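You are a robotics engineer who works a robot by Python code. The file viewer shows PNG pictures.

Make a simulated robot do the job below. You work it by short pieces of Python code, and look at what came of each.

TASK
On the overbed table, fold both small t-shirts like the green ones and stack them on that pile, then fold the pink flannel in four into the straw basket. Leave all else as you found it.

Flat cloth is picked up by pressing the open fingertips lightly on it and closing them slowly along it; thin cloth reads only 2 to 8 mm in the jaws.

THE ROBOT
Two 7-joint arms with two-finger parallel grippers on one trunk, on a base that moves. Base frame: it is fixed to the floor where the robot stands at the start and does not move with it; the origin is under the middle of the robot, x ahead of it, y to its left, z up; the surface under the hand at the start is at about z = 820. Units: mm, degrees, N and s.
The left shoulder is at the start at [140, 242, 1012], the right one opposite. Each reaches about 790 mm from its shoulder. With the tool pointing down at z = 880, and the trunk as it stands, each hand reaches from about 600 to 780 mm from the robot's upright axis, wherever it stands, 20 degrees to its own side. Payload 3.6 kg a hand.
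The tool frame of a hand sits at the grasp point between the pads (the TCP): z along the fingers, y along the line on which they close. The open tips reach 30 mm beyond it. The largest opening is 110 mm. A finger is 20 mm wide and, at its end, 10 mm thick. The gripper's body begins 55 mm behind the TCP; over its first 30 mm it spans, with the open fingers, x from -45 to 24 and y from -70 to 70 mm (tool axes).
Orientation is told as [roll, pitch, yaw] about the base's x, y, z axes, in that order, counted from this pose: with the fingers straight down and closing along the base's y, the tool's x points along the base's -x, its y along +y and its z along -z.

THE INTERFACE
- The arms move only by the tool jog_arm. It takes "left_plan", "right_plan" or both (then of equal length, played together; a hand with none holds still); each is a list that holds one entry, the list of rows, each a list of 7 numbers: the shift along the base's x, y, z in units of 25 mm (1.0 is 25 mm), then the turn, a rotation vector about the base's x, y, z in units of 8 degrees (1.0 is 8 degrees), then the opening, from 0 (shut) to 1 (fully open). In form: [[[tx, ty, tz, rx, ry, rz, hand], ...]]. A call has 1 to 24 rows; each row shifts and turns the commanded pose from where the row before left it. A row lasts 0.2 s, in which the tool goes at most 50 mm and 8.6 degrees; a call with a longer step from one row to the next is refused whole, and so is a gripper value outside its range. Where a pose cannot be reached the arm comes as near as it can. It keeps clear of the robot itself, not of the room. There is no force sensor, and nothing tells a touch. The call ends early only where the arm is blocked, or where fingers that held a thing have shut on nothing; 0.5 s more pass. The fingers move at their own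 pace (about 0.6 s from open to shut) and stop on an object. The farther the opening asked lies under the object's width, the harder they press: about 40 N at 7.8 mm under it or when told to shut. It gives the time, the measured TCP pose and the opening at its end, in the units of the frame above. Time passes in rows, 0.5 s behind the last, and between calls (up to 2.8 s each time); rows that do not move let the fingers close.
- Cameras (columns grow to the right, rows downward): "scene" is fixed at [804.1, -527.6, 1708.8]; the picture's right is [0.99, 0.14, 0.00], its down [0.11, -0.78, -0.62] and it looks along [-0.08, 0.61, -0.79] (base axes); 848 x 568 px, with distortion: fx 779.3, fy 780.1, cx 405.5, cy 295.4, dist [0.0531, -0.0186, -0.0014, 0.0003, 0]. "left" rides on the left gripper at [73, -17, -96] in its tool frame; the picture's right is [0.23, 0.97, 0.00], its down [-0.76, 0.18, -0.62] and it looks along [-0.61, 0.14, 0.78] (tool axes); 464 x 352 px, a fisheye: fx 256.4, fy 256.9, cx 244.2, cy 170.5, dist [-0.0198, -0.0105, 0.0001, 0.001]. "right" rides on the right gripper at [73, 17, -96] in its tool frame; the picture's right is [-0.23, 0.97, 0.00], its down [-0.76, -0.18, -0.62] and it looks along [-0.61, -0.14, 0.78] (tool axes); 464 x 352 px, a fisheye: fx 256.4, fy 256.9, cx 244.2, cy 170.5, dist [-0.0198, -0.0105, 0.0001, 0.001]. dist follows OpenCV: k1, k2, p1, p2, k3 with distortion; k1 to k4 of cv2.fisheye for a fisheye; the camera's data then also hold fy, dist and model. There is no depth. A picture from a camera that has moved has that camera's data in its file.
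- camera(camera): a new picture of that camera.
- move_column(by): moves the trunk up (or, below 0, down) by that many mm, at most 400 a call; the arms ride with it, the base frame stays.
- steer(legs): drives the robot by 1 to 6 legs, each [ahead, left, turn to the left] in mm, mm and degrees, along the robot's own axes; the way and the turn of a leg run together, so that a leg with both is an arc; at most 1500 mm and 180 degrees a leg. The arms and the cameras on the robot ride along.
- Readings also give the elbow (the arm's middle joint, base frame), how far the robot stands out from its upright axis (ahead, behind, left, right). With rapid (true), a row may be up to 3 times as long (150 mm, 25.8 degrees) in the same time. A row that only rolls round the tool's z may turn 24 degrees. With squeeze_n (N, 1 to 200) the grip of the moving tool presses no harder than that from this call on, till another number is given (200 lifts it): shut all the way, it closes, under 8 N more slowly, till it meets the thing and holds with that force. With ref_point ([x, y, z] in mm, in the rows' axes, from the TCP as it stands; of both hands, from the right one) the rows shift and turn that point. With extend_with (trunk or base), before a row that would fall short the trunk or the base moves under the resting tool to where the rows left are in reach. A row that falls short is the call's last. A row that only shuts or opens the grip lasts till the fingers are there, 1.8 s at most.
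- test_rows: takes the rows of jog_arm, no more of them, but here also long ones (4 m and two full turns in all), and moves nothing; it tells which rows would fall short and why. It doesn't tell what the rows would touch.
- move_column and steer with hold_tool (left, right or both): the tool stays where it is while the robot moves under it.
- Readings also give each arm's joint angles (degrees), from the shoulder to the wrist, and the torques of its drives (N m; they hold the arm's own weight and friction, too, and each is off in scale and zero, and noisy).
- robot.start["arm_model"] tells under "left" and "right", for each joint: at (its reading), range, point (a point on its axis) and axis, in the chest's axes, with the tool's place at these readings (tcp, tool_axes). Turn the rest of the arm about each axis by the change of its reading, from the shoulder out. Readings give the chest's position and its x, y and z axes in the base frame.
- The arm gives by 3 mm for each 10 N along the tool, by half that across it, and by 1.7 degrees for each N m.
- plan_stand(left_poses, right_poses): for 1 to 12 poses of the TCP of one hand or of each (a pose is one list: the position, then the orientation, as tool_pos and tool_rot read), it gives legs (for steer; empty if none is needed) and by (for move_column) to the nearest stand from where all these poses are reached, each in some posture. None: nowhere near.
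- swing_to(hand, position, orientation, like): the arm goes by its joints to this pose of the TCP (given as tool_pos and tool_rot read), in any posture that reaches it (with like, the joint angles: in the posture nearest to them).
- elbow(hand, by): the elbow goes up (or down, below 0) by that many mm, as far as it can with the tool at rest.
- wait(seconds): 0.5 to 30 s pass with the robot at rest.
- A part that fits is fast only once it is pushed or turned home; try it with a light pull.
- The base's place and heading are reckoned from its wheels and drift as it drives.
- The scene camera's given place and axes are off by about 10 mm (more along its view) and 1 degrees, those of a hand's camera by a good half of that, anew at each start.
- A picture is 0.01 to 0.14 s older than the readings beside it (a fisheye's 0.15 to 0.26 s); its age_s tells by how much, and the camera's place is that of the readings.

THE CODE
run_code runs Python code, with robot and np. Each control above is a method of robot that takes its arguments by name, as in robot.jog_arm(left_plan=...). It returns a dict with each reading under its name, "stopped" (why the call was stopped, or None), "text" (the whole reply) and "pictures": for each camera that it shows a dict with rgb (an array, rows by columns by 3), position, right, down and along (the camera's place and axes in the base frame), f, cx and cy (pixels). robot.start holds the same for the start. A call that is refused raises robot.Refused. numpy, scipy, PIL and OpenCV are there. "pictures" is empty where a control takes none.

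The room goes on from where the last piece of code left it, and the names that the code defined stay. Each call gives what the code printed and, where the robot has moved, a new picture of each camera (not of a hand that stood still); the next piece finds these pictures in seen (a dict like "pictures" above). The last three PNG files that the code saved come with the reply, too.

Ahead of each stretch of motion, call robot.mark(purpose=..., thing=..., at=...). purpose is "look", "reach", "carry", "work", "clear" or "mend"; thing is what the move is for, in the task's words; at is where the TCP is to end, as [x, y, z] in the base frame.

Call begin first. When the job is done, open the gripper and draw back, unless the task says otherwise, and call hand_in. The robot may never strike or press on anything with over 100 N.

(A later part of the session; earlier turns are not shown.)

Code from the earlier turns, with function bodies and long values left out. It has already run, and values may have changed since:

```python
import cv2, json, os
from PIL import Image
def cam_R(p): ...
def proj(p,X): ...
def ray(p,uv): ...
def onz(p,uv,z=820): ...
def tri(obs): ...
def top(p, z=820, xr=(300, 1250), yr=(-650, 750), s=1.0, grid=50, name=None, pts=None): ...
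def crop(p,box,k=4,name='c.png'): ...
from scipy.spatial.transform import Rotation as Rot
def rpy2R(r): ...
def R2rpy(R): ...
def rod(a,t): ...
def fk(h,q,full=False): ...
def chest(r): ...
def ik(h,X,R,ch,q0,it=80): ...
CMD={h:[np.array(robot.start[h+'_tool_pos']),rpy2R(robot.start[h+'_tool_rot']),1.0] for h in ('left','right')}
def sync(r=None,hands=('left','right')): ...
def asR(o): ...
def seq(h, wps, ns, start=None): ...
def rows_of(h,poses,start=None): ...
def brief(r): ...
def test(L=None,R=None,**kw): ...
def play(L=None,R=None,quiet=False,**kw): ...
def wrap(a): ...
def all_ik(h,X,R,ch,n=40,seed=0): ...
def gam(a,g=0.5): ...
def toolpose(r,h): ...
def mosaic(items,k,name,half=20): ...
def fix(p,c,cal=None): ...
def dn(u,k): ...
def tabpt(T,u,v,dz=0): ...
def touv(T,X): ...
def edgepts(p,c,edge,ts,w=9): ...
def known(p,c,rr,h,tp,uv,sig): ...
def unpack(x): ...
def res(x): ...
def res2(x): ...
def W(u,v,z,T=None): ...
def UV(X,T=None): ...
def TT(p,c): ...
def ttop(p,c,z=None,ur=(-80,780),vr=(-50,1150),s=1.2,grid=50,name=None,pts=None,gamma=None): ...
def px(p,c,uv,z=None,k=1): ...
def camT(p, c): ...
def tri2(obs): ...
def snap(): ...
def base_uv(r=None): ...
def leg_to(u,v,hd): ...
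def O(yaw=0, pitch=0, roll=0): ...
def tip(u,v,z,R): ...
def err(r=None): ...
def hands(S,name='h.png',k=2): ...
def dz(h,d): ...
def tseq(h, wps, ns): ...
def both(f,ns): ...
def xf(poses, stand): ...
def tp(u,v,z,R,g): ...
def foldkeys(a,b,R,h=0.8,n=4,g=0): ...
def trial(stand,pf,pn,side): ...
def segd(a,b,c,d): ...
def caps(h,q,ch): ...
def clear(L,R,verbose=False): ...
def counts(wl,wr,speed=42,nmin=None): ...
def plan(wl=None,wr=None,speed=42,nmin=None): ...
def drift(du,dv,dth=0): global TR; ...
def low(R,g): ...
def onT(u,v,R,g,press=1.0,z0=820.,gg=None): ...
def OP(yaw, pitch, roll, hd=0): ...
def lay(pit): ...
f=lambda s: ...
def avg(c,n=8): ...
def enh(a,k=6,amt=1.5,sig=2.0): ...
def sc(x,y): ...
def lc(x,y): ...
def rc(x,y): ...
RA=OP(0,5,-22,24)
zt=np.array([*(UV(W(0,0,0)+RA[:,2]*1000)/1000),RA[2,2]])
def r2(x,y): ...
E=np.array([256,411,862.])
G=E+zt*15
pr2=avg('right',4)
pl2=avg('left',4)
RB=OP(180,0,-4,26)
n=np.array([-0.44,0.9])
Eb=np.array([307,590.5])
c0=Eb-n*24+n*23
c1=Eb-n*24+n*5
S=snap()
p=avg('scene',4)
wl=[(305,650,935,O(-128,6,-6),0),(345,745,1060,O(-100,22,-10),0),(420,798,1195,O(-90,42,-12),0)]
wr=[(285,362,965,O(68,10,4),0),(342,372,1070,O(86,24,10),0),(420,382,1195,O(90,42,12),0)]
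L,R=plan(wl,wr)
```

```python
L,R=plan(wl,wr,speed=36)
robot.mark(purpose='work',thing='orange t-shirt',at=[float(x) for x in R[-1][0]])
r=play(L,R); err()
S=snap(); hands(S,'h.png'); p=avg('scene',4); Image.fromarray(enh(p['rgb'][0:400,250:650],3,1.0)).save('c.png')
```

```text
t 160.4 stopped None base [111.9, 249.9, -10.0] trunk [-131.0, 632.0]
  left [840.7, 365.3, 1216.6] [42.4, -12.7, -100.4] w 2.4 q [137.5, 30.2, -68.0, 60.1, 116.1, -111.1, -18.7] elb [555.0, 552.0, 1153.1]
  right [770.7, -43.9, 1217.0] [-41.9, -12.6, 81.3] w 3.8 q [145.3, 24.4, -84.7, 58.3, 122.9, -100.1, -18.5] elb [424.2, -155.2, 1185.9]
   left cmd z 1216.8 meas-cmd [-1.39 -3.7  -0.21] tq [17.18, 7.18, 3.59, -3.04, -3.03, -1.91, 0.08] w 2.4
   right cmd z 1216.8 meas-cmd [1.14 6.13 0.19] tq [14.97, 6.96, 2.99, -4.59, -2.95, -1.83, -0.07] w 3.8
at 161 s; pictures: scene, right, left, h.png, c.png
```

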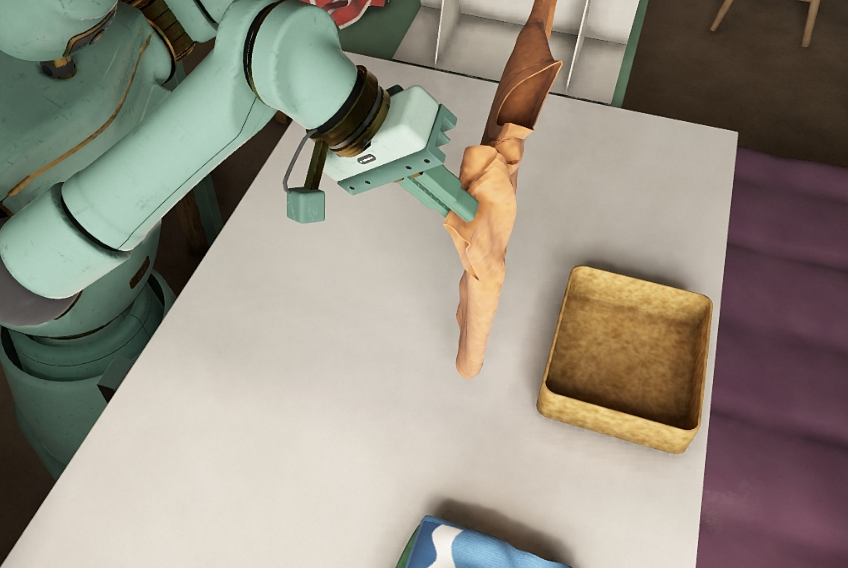

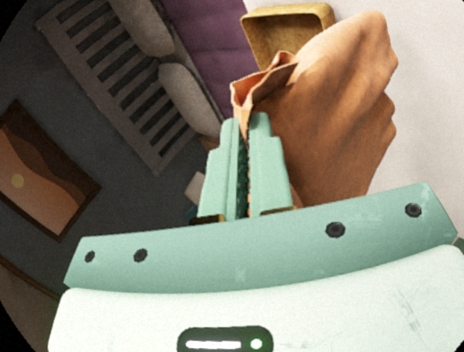

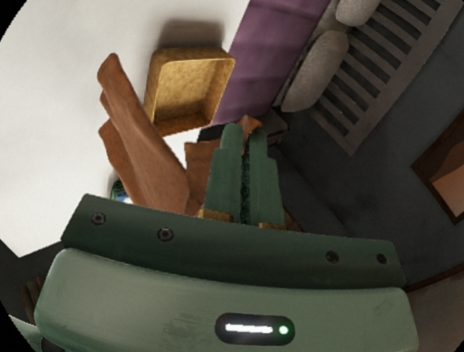

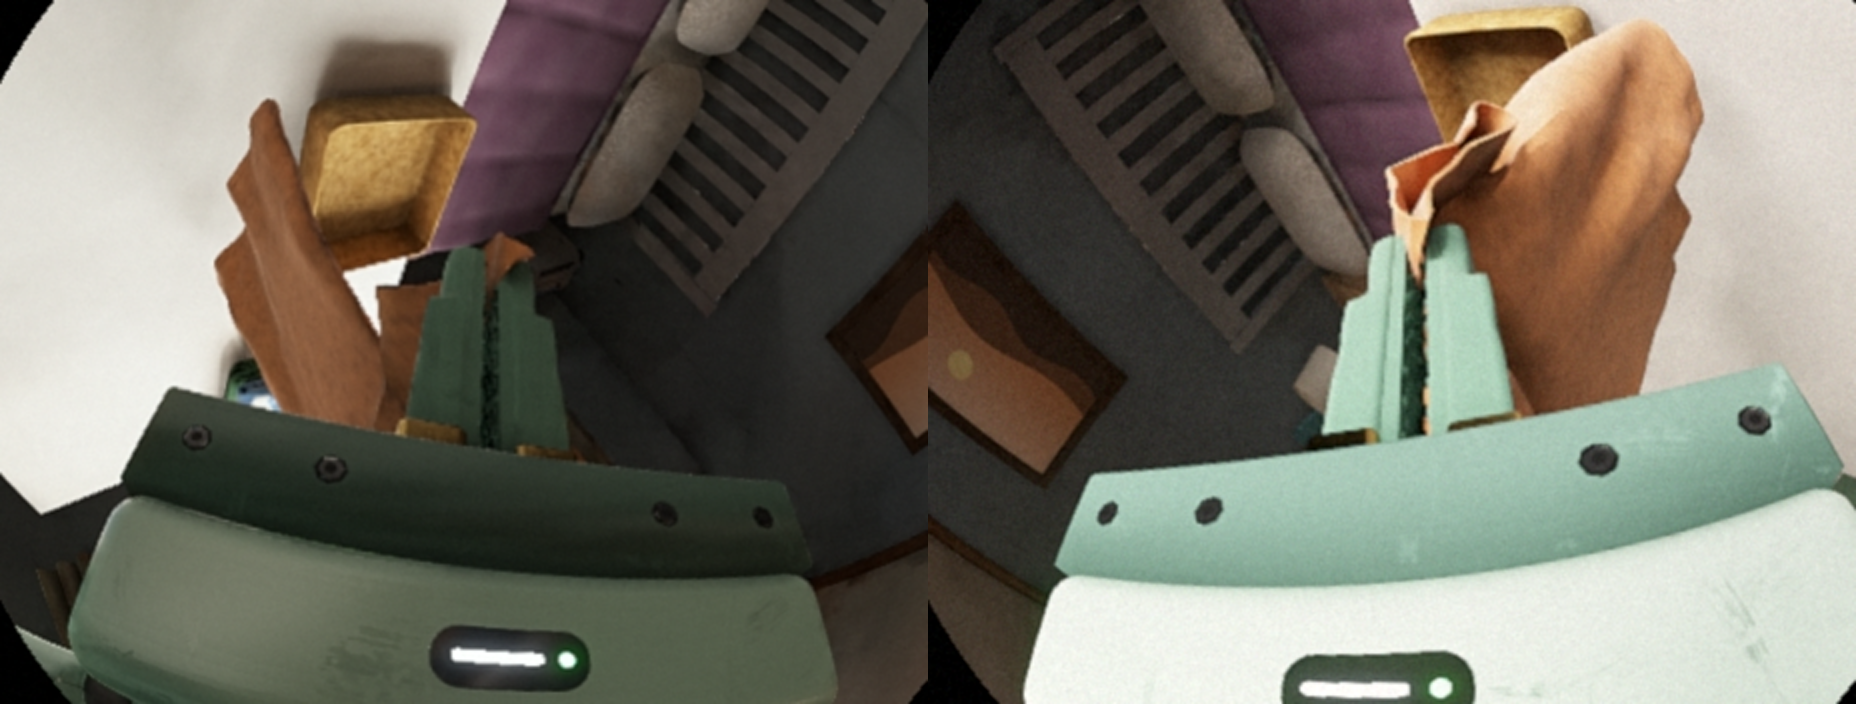

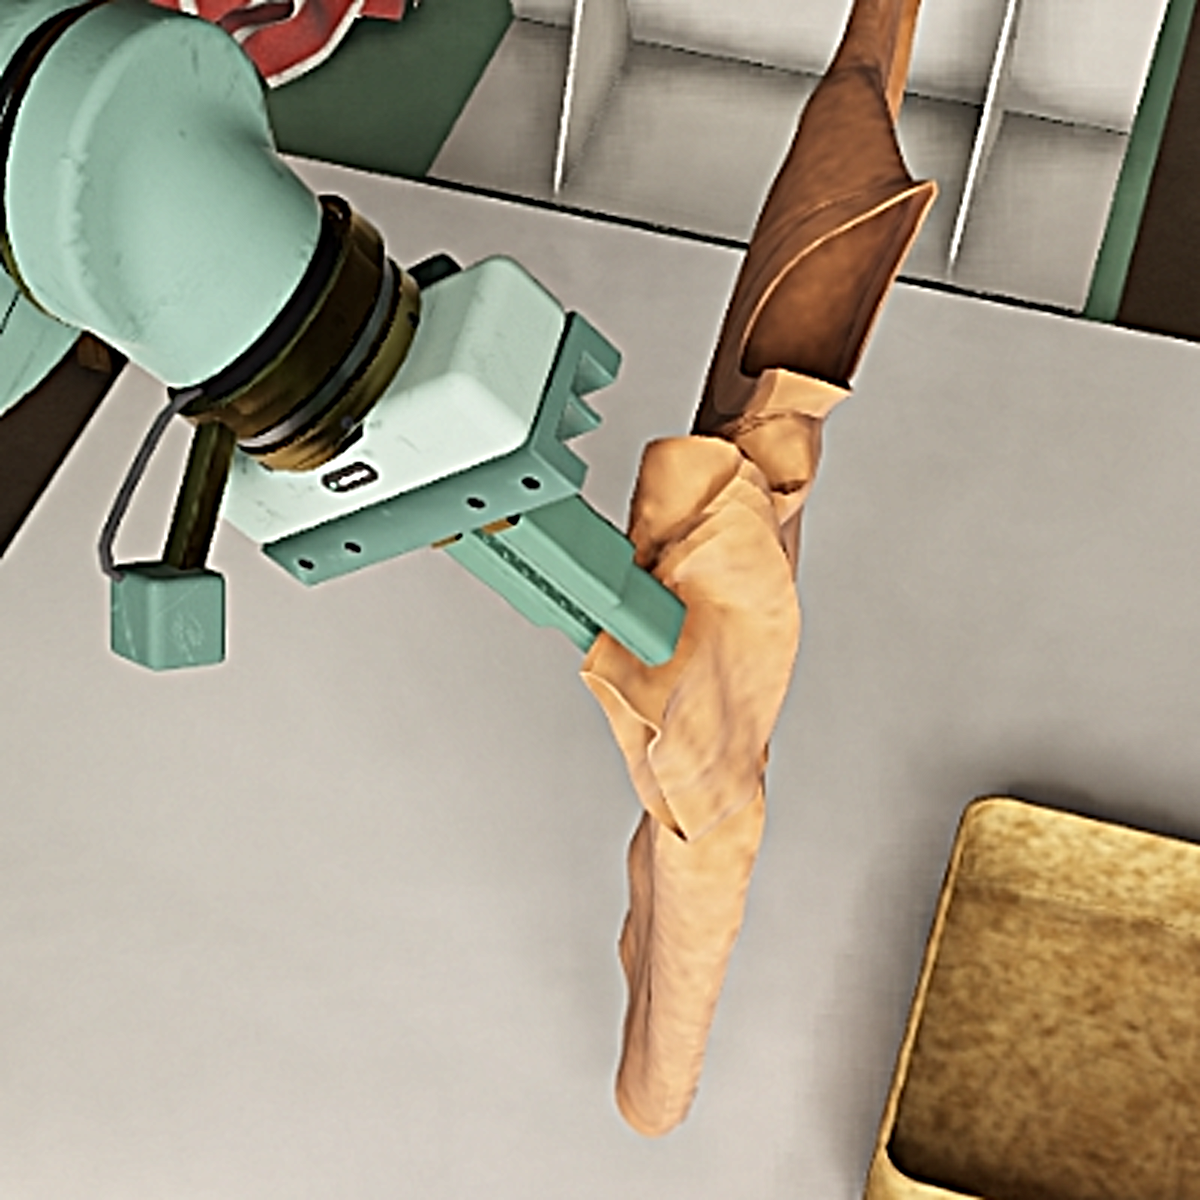

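```python
pl=avg('left',6); pr=avg('right',6); ps=p
Image.fromarray(enh(gam(pl['rgb'][20:240,80:300],0.7),5,1.2)).save('l.png'); Image.fromarray(enh(pr['rgb'][0:220,200:420],5,1.2)).save('r.png')
print(tri2([(ps,'scene',(468,378)),(pr,'right',(361,11))]))
print(tri2([(ps,'scene',(468,378)),(pr,'right',(376,18))]))
def ray(p,c,uv,zs=(830,850,870,890,910,950)):
    print(c,uv,[ (z,*px(p,c,[uv],z)[0].round().astype(int).tolist()) for z in zs])
ray(ps,'scene',(468,378)); ray(ps,'scene',(456,315)); ray(pl,'left',(134,50)); ray(pl,'left',(114,92)); ray(pl,'left',(108,130)); ray(pr,'right',(361,11)); ray(pr,'right',(388,55)); ray(pr,'right',(381,107))
ray(ps,'scene',(562,62),(1150,1200,1230,1260)); ray(ps,'scene',(533,131),(1150,1200,1230,1260))
```

```text
(array([443.7, 421.7, 897.8]), [4.4, 4.4])
(array([437.8, 453.8, 843.6]), [2.4, 2.4])
Traceback (most recent call last):
  File "code88", line 7, in <module>
    ray(ps,'scene',(468,378)); ray(ps,'scene',(456,315)); ray(pl,'left',(134,50)); ray(pl,'left',(114,92)); ray(pl,'left',(108,130)); ray(pr,'right',(361,11)); ray(pr,'right',(388,55)); ray(pr,'right',(381,107))
    ~~~^^^^^^^^^^^^^^^^^^^^^^
  File "code88", line 6, in ray
    print(c,uv,[ (z,*px(p,c,[uv],z)[0].round().astype(int).tolist()) for z in zs])
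                     ~~^^^^^^^^^^^^
  File "code16", line 50, in px
    def px(p,c,uv,z=None,k=1): return UV(onz(fix(p,c),dn(np.array(uv,float).reshape(-1,2),k),TAB[5]+3 if z is None else z),TT(p,c))
                                         ~~~^^^^^^^^^^^^^^^^^^^^^^^^^^^^^^^^^^^^^^^^^^^^^^^^^^^^^^^^^^^^^^^^^^^^^^^^^^^^^^
  File "code2", line 30, in onz
    d=ray(p,uv); o=np.asarray(p['position']); t=(z-o[2])/d[:,2]; return o+d*t[:,None]
TypeError: ray() missing 1 required positional argument: 'uv'
at 163 s; pictures: l.png, r.png
```

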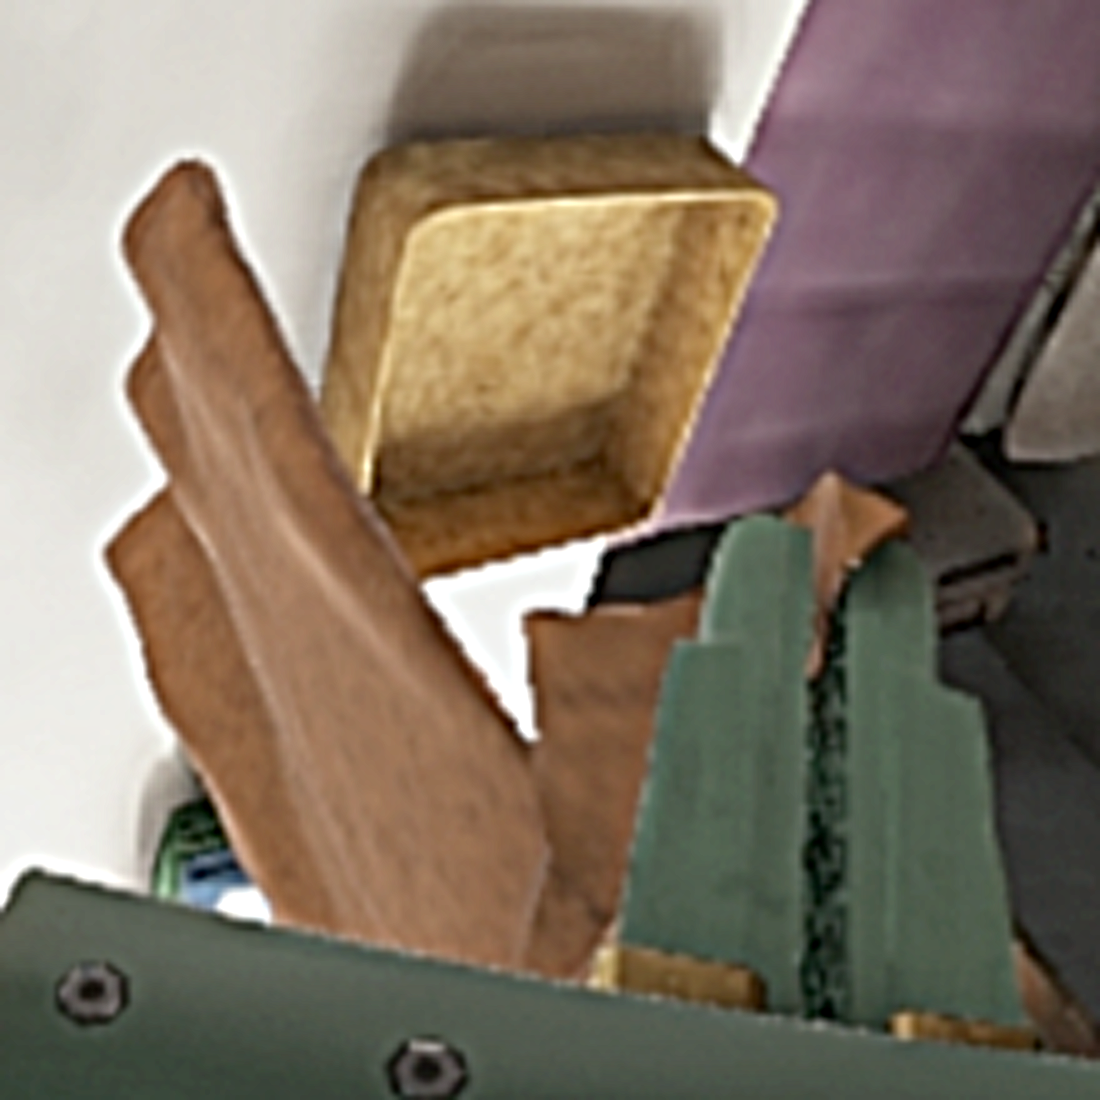

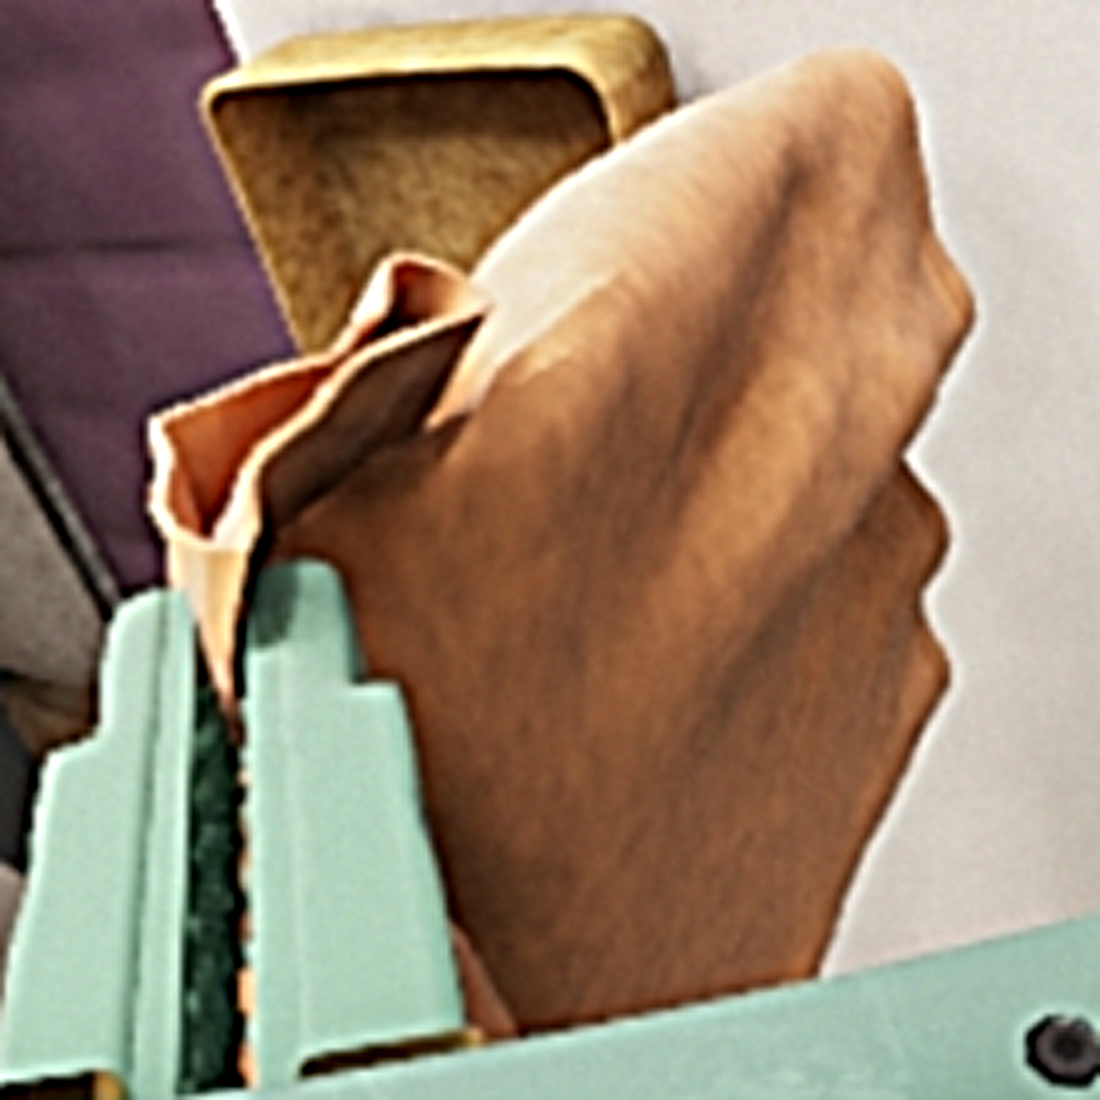

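```python
def ray(p,uv):
    uv=np.array(uv,float).reshape(-1,1,2); K=np.array([[p['f'],0,p['cx']],[0,p.get('fy',p['f']),p['cy']],[0,0,1.]]); D=np.array(p['dist'],float)
    if len(D)==4:
        m=(uv[:,0]-[K[0,2],K[1,2]])/[K[0,0],K[1,1]]; td=np.linalg.norm(m,axis=1); t=td.copy()
        for _ in range(12):
            t=t-(t*(1+D[0]*t**2+D[1]*t**4+D[2]*t**6+D[3]*t**8)-td)/(1+3*D[0]*t**2+5*D[1]*t**4+7*D[2]*t**6+9*D[3]*t**8)
        c=np.c_[m/np.maximum(td,1e-9)[:,None]*np.sin(t)[:,None],np.cos(t)]
    else:
        m=cv2.undistortPoints(uv,K,D)[:,0]; c=np.c_[m,np.ones(len(m))]
    d=c@np.array([p['right'],p['down'],p['along']],float); return d/np.linalg.norm(d,axis=1)[:,None]
for p_,c in ((ps,'scene'),(pl,'left'),(pr,'right')):
    q=fix(p_,c); uv=np.array([[100.,60],[400,20]]); print(proj(q,np.array(q['position'])+300*ray(q,uv)))
print(tri2([(ps,'scene',(468,378)),(pr,'right',(376,18))]))
def along_ray(p,c,uv,zs=(830,850,870,890,910,950)):
    print(c,uv,[ (z,*px(p,c,[uv],z)[0].round().astype(int).tolist()) for z in zs])
for a in [(ps,'scene',(468,378)),(ps,'scene',(456,315)),(pl,'left',(118,52)),(pl,'left',(105,68)),(pl,'left',(105,96)),(pl,'left',(101,130)),(pr,'right',(373,10)),(pr,'right',(394,62)),(pr,'right',(389,107)),(pr,'right',(389,135))]: along_ray(*a)
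along_ray(ps,'scene',(562,62),(1150,1200,1230,1260)); along_ray(ps,'scene',(533,131),(1150,1200,1230,1260))
```

```text
[[100.  60.]
 [400.  20.]]
[[100.  60.]
 [400.  20.]]
[[100.  60.]
 [400.  20.]]
(array([437.8, 453.8, 843.6]), [2.4, 2.4])
scene (468, 378) [(830, 435, 460), (850, 437, 447), (870, 439, 435), (890, 441, 422), (910, 443, 410), (950, 446, 384)]
scene (456, 315) [(830, 392, 555), (850, 395, 540), (870, 398, 525), (890, 401, 511), (910, 404, 496), (950, 409, 466)]
left (118, 52) [(830, 456, 665), (850, 450, 676), (870, 444, 686), (890, 437, 697), (910, 431, 707), (950, 418, 728)]
left (105, 68) [(830, 432, 634), (850, 427, 646), (870, 422, 658), (890, 416, 670), (910, 411, 682), (950, 401, 705)]
left (105, 96) [(830, 434, 567), (850, 428, 582), (870, 423, 597), (890, 418, 612), (910, 413, 626), (950, 402, 656)]
left (101, 130) [(830, 423, 474), (850, 418, 493), (870, 413, 512), (890, 408, 532), (910, 404, 551), (950, 394, 589)]
right (373, 10) [(830, 446, 446), (850, 441, 439), (870, 435, 432), (890, 430, 426), (910, 424, 419), (950, 413, 405)]
right (394, 62) [(830, 417, 547), (850, 412, 536), (870, 408, 524), (890, 404, 513), (910, 400, 501), (950, 391, 478)]
right (389, 107) [(830, 429, 660), (850, 424, 643), (870, 420, 626), (890, 415, 610), (910, 410, 593), (950, 400, 560)]
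right (389, 135) [(830, 427, 744), (850, 422, 723), (870, 418, 702), (890, 413, 682), (910, 408, 661), (950, 399, 620)]
scene (562, 62) [(1150, 455, 717), (1200, 461, 644), (1230, 464, 601), (1260, 467, 557)]
scene (533, 131) [(1150, 449, 585), (1200, 455, 524), (1230, 459, 488), (1260, 463, 452)]
at 163 s; pictures: none, as the robot has not moved
```

```python
c=592
seq=[(434,1185,48,202,12),(405,1150,44,202,12),(265,1008,30,202,12),(172,912,14,202,11),(104,836,3,202,10)]
wl=[(u,c+w,z,O(-90,p_,-ro),0) for u,z,p_,w,ro in seq]; wr=[(u,c-w,z,O(90,p_,ro),0) for u,z,p_,w,ro in seq]
L,R=plan(wl,wr,speed=36); print(len(R),test(L,R),clear(L,R))
```

```text
Traceback (most recent call last):
  File "code90", line 4, in <module>
    L,R=plan(wl,wr,speed=36); print(len(R),test(L,R),clear(L,R))
        ~~~~^^^^^^^^^^^^^^^^
  File "code30", line 14, in plan
    return (tseq('left',wl,ns) if wl else None),(tseq('right',wr,ns) if wr else None)
            ~~~~^^^^^^^^^^^^^^
  File "code20", line 5, in tseq
    p,R,g=CMD[h]; out=seq(h,[(W(u,v,z),Rr,gg) for u,v,z,Rr,gg in wps],ns,start=(p+30*R[:,2],R,g))
                      ~~~^^^^^^^^^^^^^^^^^^^^^^^^^^^^^^^^^^^^^^^^^^^^^^^^^^^^^^^^^^^^^^^^^^^^^^^^
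TypeError: 'list' object is not callable
at 163 s; pictures: none, as the robot has not moved
```

```python
def seq(h,wps,ns,start=None):
    p,R,g=start or CMD[h]; out=[]
    for (p1,R1,g1),n in zip(wps,ns):
        g1=g1/110.; rv=Rot.from_matrix(R1@R.T).as_rotvec()
        for k in range(1,n+1):
            t=k/n; out.append((p+(p1-p)*t,Rot.from_rotvec(rv*t).as_matrix()@R,g+(g1-g)*t))
        p,R,g=p1,R1,g1
    return out
cc=592
ky=[(434,1185,48,202,12),(405,1150,44,202,12),(265,1008,30,202,12),(172,912,14,202,11),(104,836,3,202,10)]
wl=[(u,cc+w,z,O(-90,p_,-ro),0) for u,z,p_,w,ro in ky]; wr=[(u,cc-w,z,O(90,p_,ro),0) for u,z,p_,w,ro in ky]
L,R=plan(wl,wr,speed=36); print(len(R),test(L,R),clear(L,R)); print(np.round(rows_of('left',L),2))
```

```text
16 every row is in reach [330, 332, 334, 336, 337, 339, 341, 343, 345, 347, 349, 349, 349, 348, 347, 345]
[[ 0.43 -0.26 -0.49 -0.13 -0.72  0.16  0.  ]
 [-0.54  0.1  -0.67  0.04  0.24 -0.05  0.  ]
 [-0.54  0.1  -0.67  0.04  0.24 -0.05  0.  ]
 [-0.88  0.16 -0.91  0.05  0.28 -0.06  0.  ]
 [-0.88  0.16 -0.92  0.05  0.28 -0.06  0.  ]
 [-0.88  0.16 -0.92  0.05  0.28 -0.06  0.  ]
 [-0.88  0.16 -0.92  0.05  0.28 -0.06  0.  ]
 [-0.88  0.16 -0.92  0.05  0.28 -0.06  0.  ]
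 [-0.88  0.16 -0.92  0.05  0.28 -0.06  0.  ]
 [-0.84  0.15 -0.92  0.11  0.48 -0.1   0.  ]
 [-0.84  0.15 -0.93  0.11  0.48 -0.1   0.  ]
 [-0.84  0.15 -0.93  0.11  0.48 -0.1   0.  ]
 [-0.84  0.14 -0.94  0.11  0.48 -0.1   0.  ]
 [-0.82  0.14 -1.    0.12  0.44 -0.08  0.  ]
 [-0.82  0.14 -1.    0.12  0.44 -0.08  0.  ]
 [-0.82  0.14 -1.01  0.12  0.44 -0.08  0.  ]]
at 163 s; pictures: scene
```

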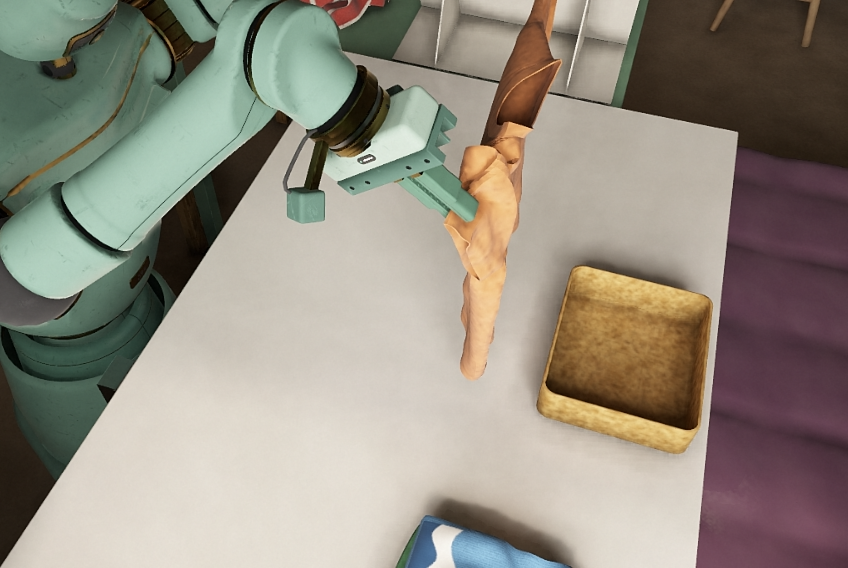

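```python
ky=[(434,1185,48,202,12),(412,1150,45,202,12),(268,1008,30,202,12),(172,912,14,202,11),(98,838,3,202,10)]
wl=[(u,cc+w,z,O(-90,p_,-ro),0) for u,z,p_,w,ro in ky]; wr=[(u,cc-w,z,O(90,p_,ro),0) for u,z,p_,w,ro in ky]
L,R=plan(wl,wr,speed=36); print(len(R),test(L,R))
robot.mark(purpose='work',thing='orange t-shirt',at=[float(x) for x in R[-1][0]])
r=play(L,R); err()
S=snap(); hands(S,'h.png'); p=avg('scene',4); ttop(p,'scene',ur=(-20,560),vr=(250,950),s=2.2,name='t.png')
```

```text
16 every row is in reach
t 166.8 stopped None base [111.9, 249.9, -10.0] trunk [-131.0, 632.0]
  left [541.6, 416.6, 868.0] [3.4, -10.8, -99.3] w 2.2 q [111.7, 73.5, -82.2, 142.5, 130.0, -101.4, 11.8] elb [455.1, 730.0, 1019.0]
  right [473.0, 11.9, 868.2] [-3.4, -10.9, 80.4] w 3.8 q [130.5, 57.2, -102.7, 141.9, 124.0, -86.9, 18.6] elb [344.1, -288.1, 1073.9]
   left cmd z 867.5 meas-cmd [-0.85 -0.78  0.5 ] tq [7.8, 2.64, 4.83, -1.85, -0.78, -2.17, -0.01] w 2.2
   right cmd z 867.5 meas-cmd [1.23 2.85 0.7 ] tq [8.39, 0.41, 4.19, -1.49, -0.29, -1.94, -0.08] w 3.8
at 168 s; pictures: scene, right, left, h.png, t.png
```

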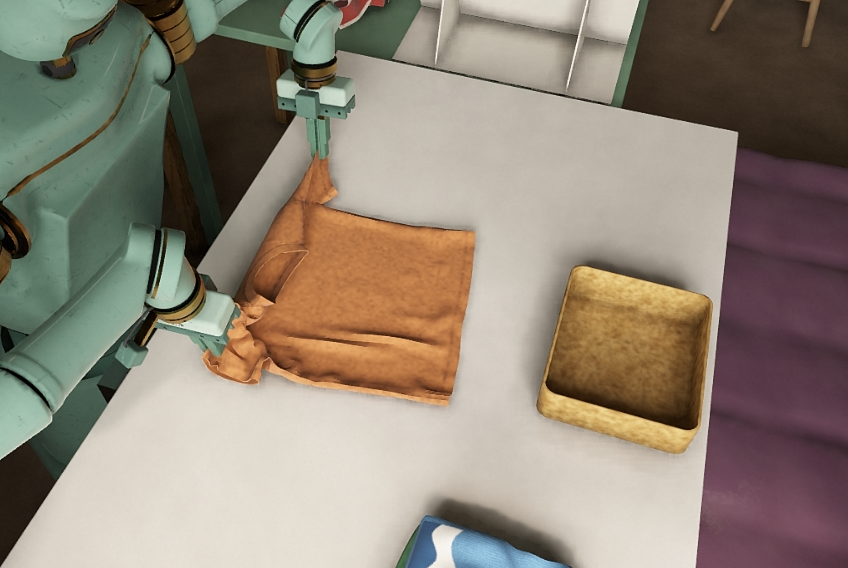

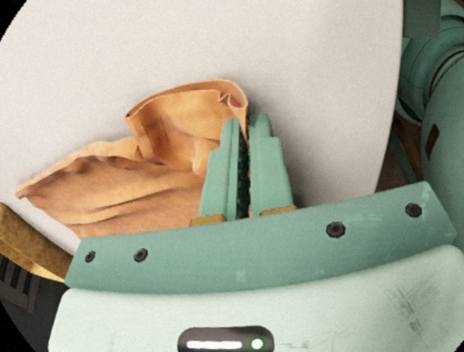

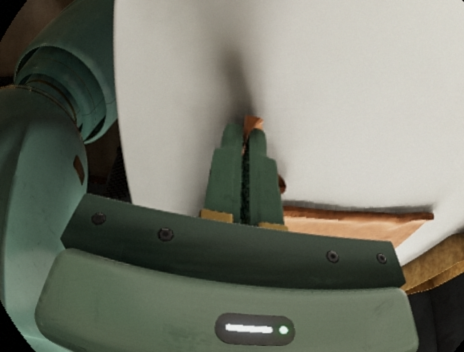

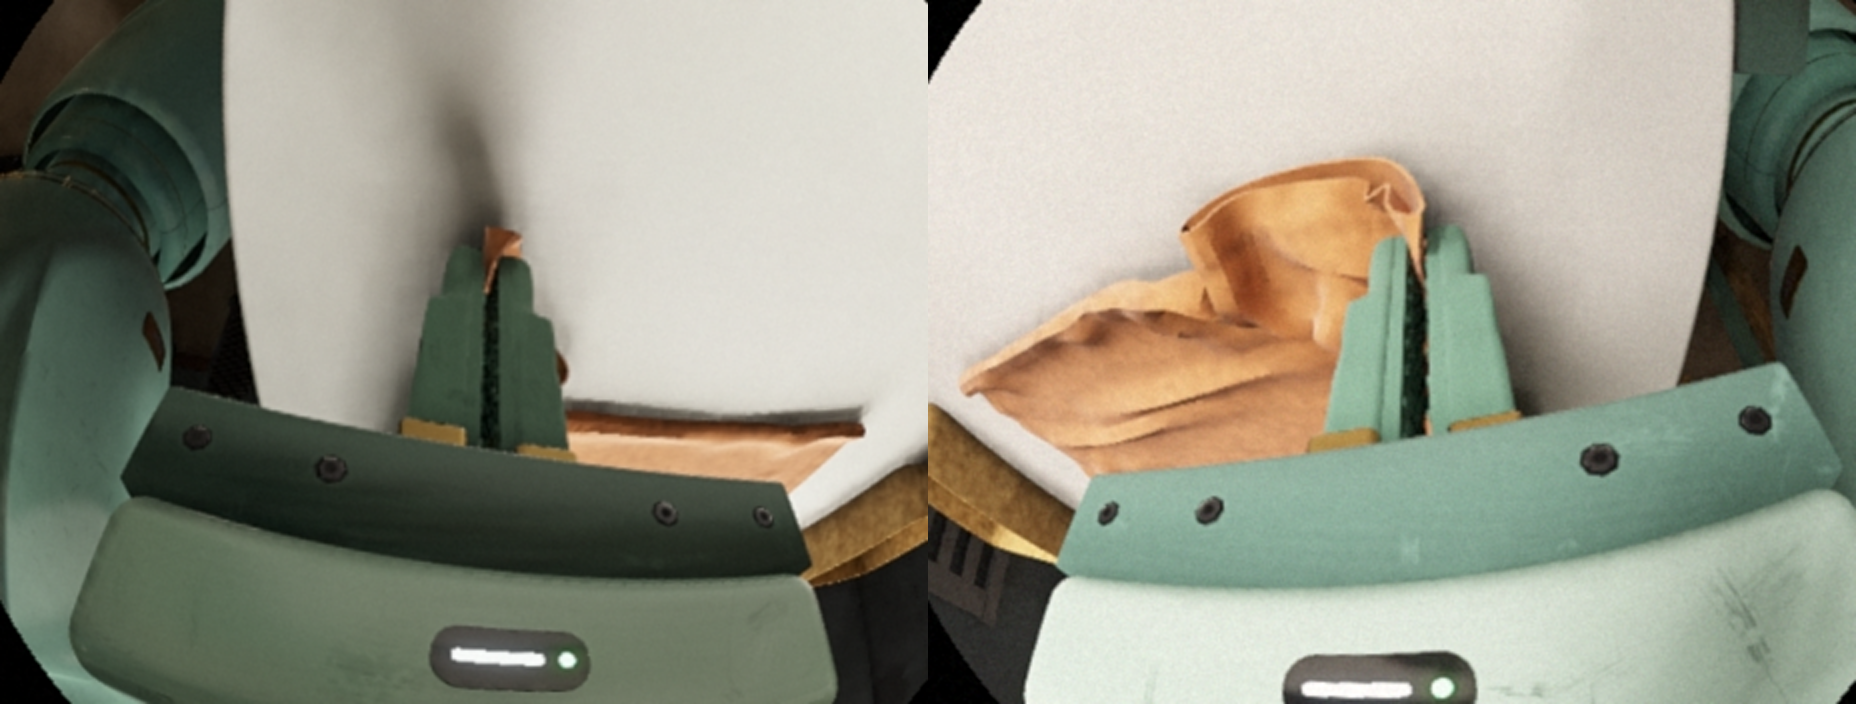

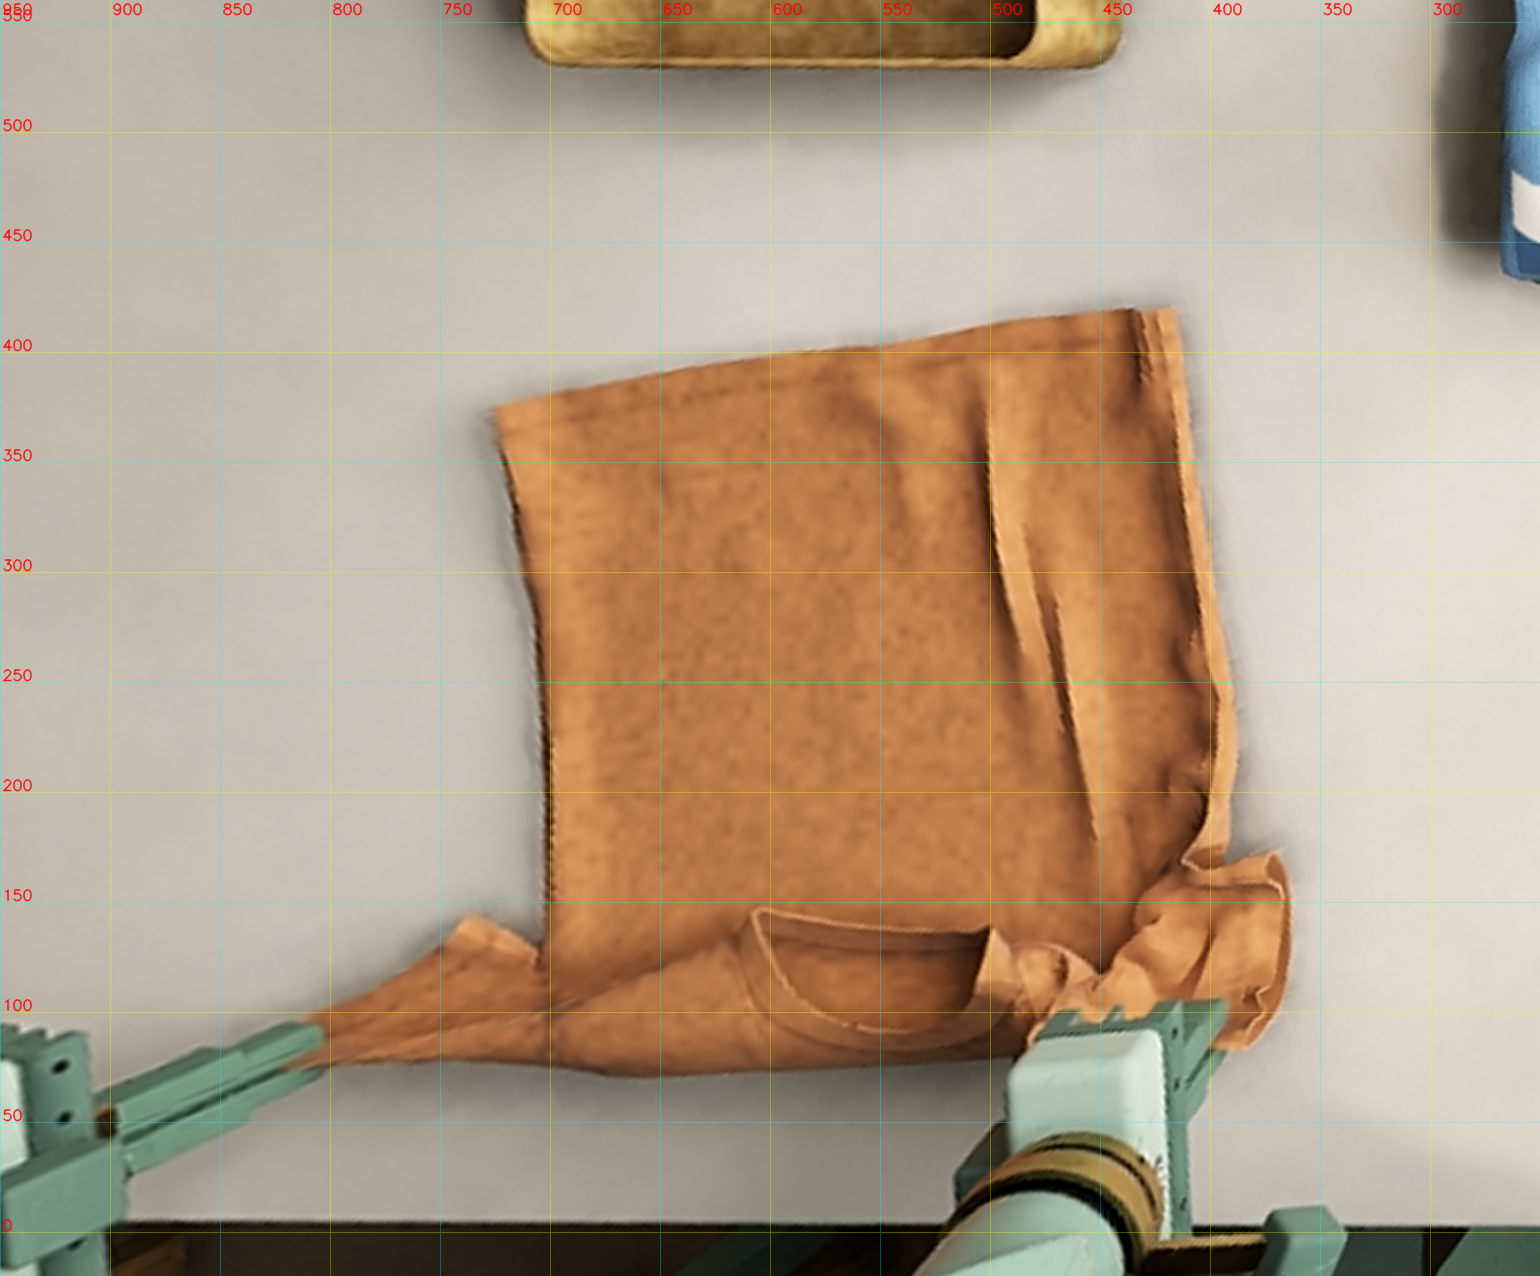

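```python
wr=[(97,388,839,O(90,3,10),12),(95,384,841,O(90,3,10),24)]
L,R=plan(None,wr,nmin=[1,2])
robot.mark(purpose='mend',thing='orange t-shirt',at=[float(x) for x in R[-1][0]])
r=play(None,R); err()
pr=avg('right',5); Image.fromarray(enh(pr['rgb'][40:260,80:340],5,1.0)).save('r.png'); p=avg('scene',5); Image.fromarray(enh(p['rgb'][220:410,160:350],7,1.2)).save('c.png')
```

```text
t 168.4 stopped None base [111.9, 249.9, -10.0] trunk [-131.0, 632.0]
  left [541.9, 418.5, 868.1] [3.3, -10.1, -99.5] w 2.2 q [112.0, 73.4, -82.3, 142.5, 130.4, -102.3, 12.1] elb [455.1, 729.0, 1019.9]
  right [468.8, 3.5, 871.0] [-2.9, -10.0, 80.4] w 23.7 q [131.5, 58.6, -103.0, 142.1, 126.1, -88.6, 17.9] elb [336.2, -290.9, 1074.9]
   left cmd z 867.5 meas-cmd [-0.55  1.12  0.6 ] tq [7.32, -0.16, 5.17, -0.22, 0.1, 0.09, 0.04] w 2.2
   right cmd z 870.5 meas-cmd [ 1.   -0.15  0.5 ] tq [8.82, -1.08, 6.2, -0.97, 0.04, 0.05, -0.02] w 23.7
at 168 s; pictures: scene, right, r.png, c.png
```

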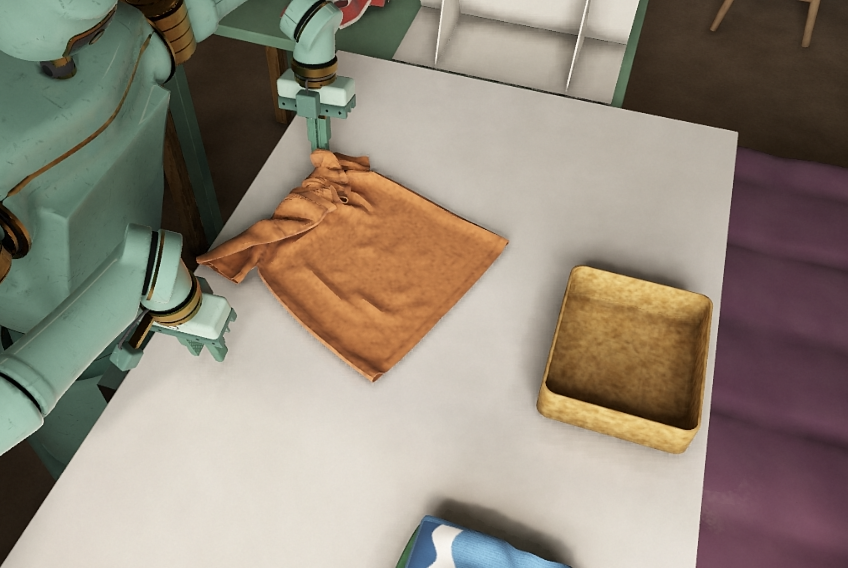

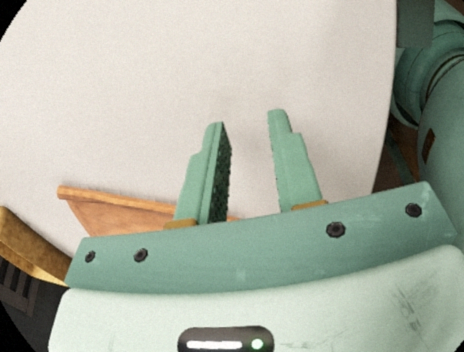

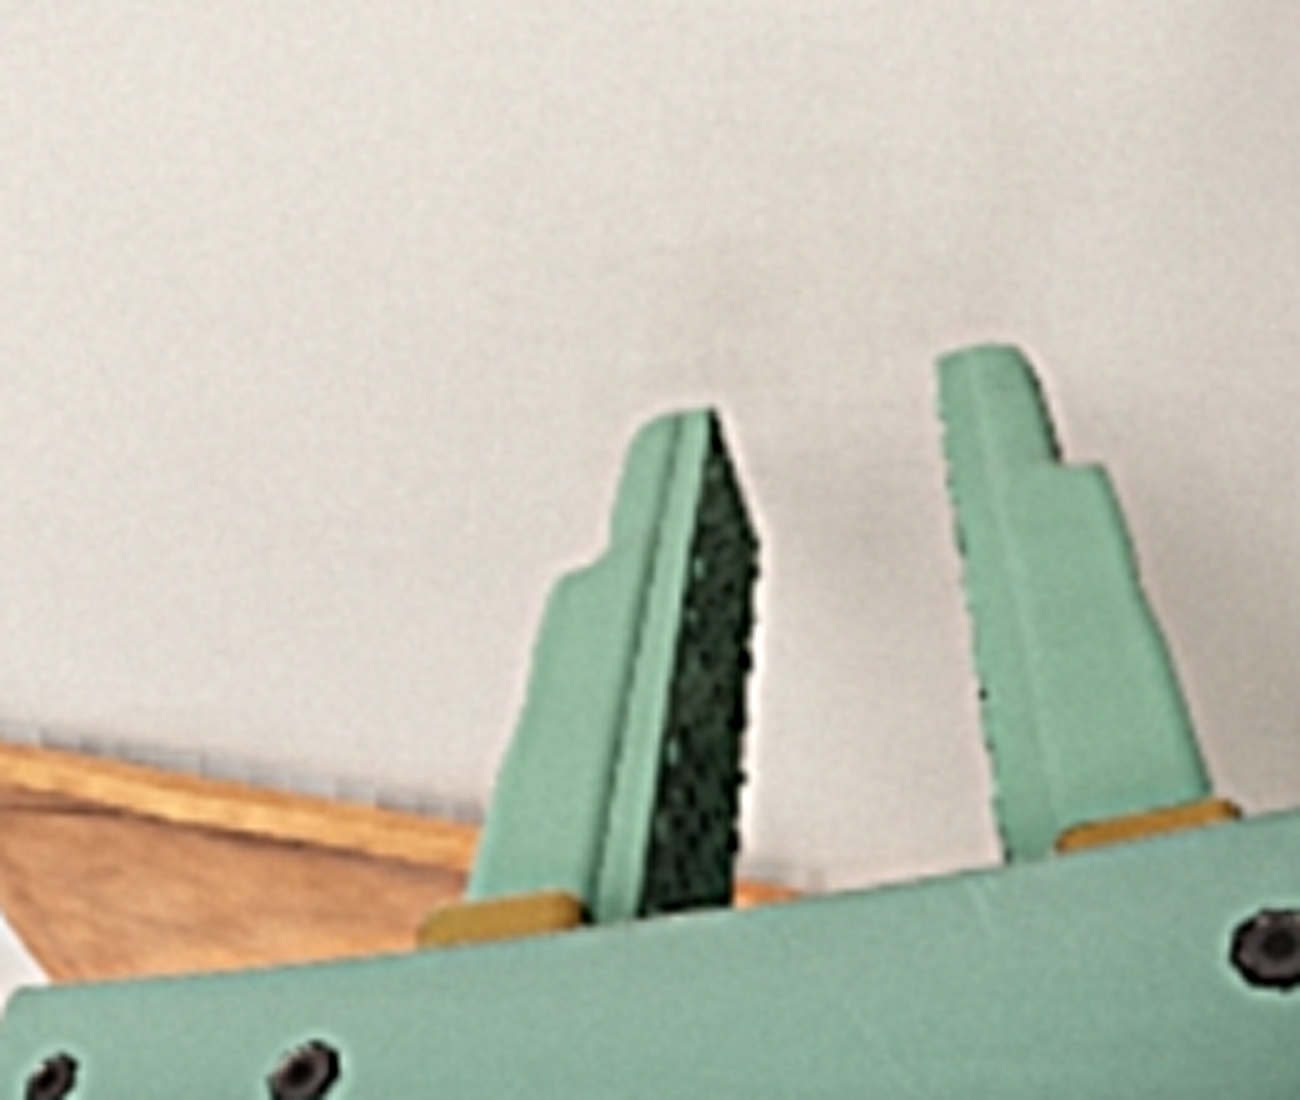

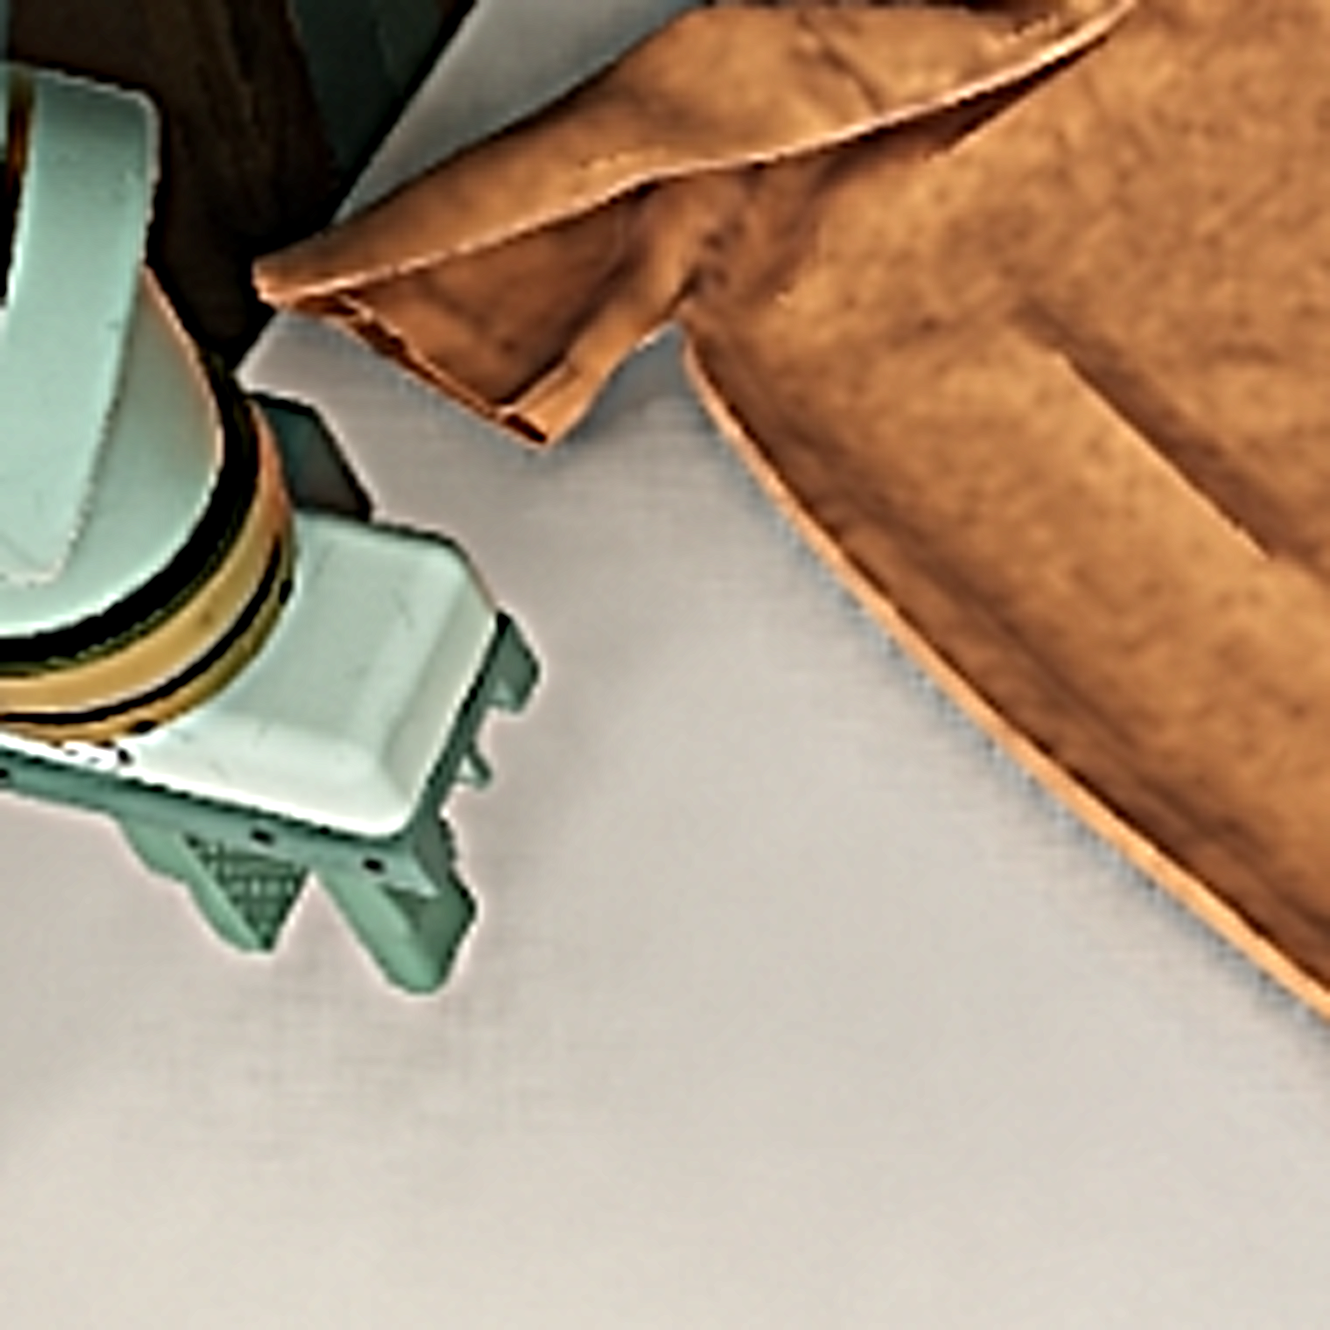

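```python
ps=avg('scene',6); pl=avg('left',6); ttop(ps,'scene',ur=(-30,500),vr=(380,900),s=2.6,name='t.png'); Image.fromarray(enh(ps['rgb'][120:320,180:400],6,1.2)).save('c.png'); Image.fromarray(enh(gam(pl['rgb'],0.7),3,1.0)).save('l.png')
```

```text
at 168 s; pictures: t.png, c.png, l.png
```

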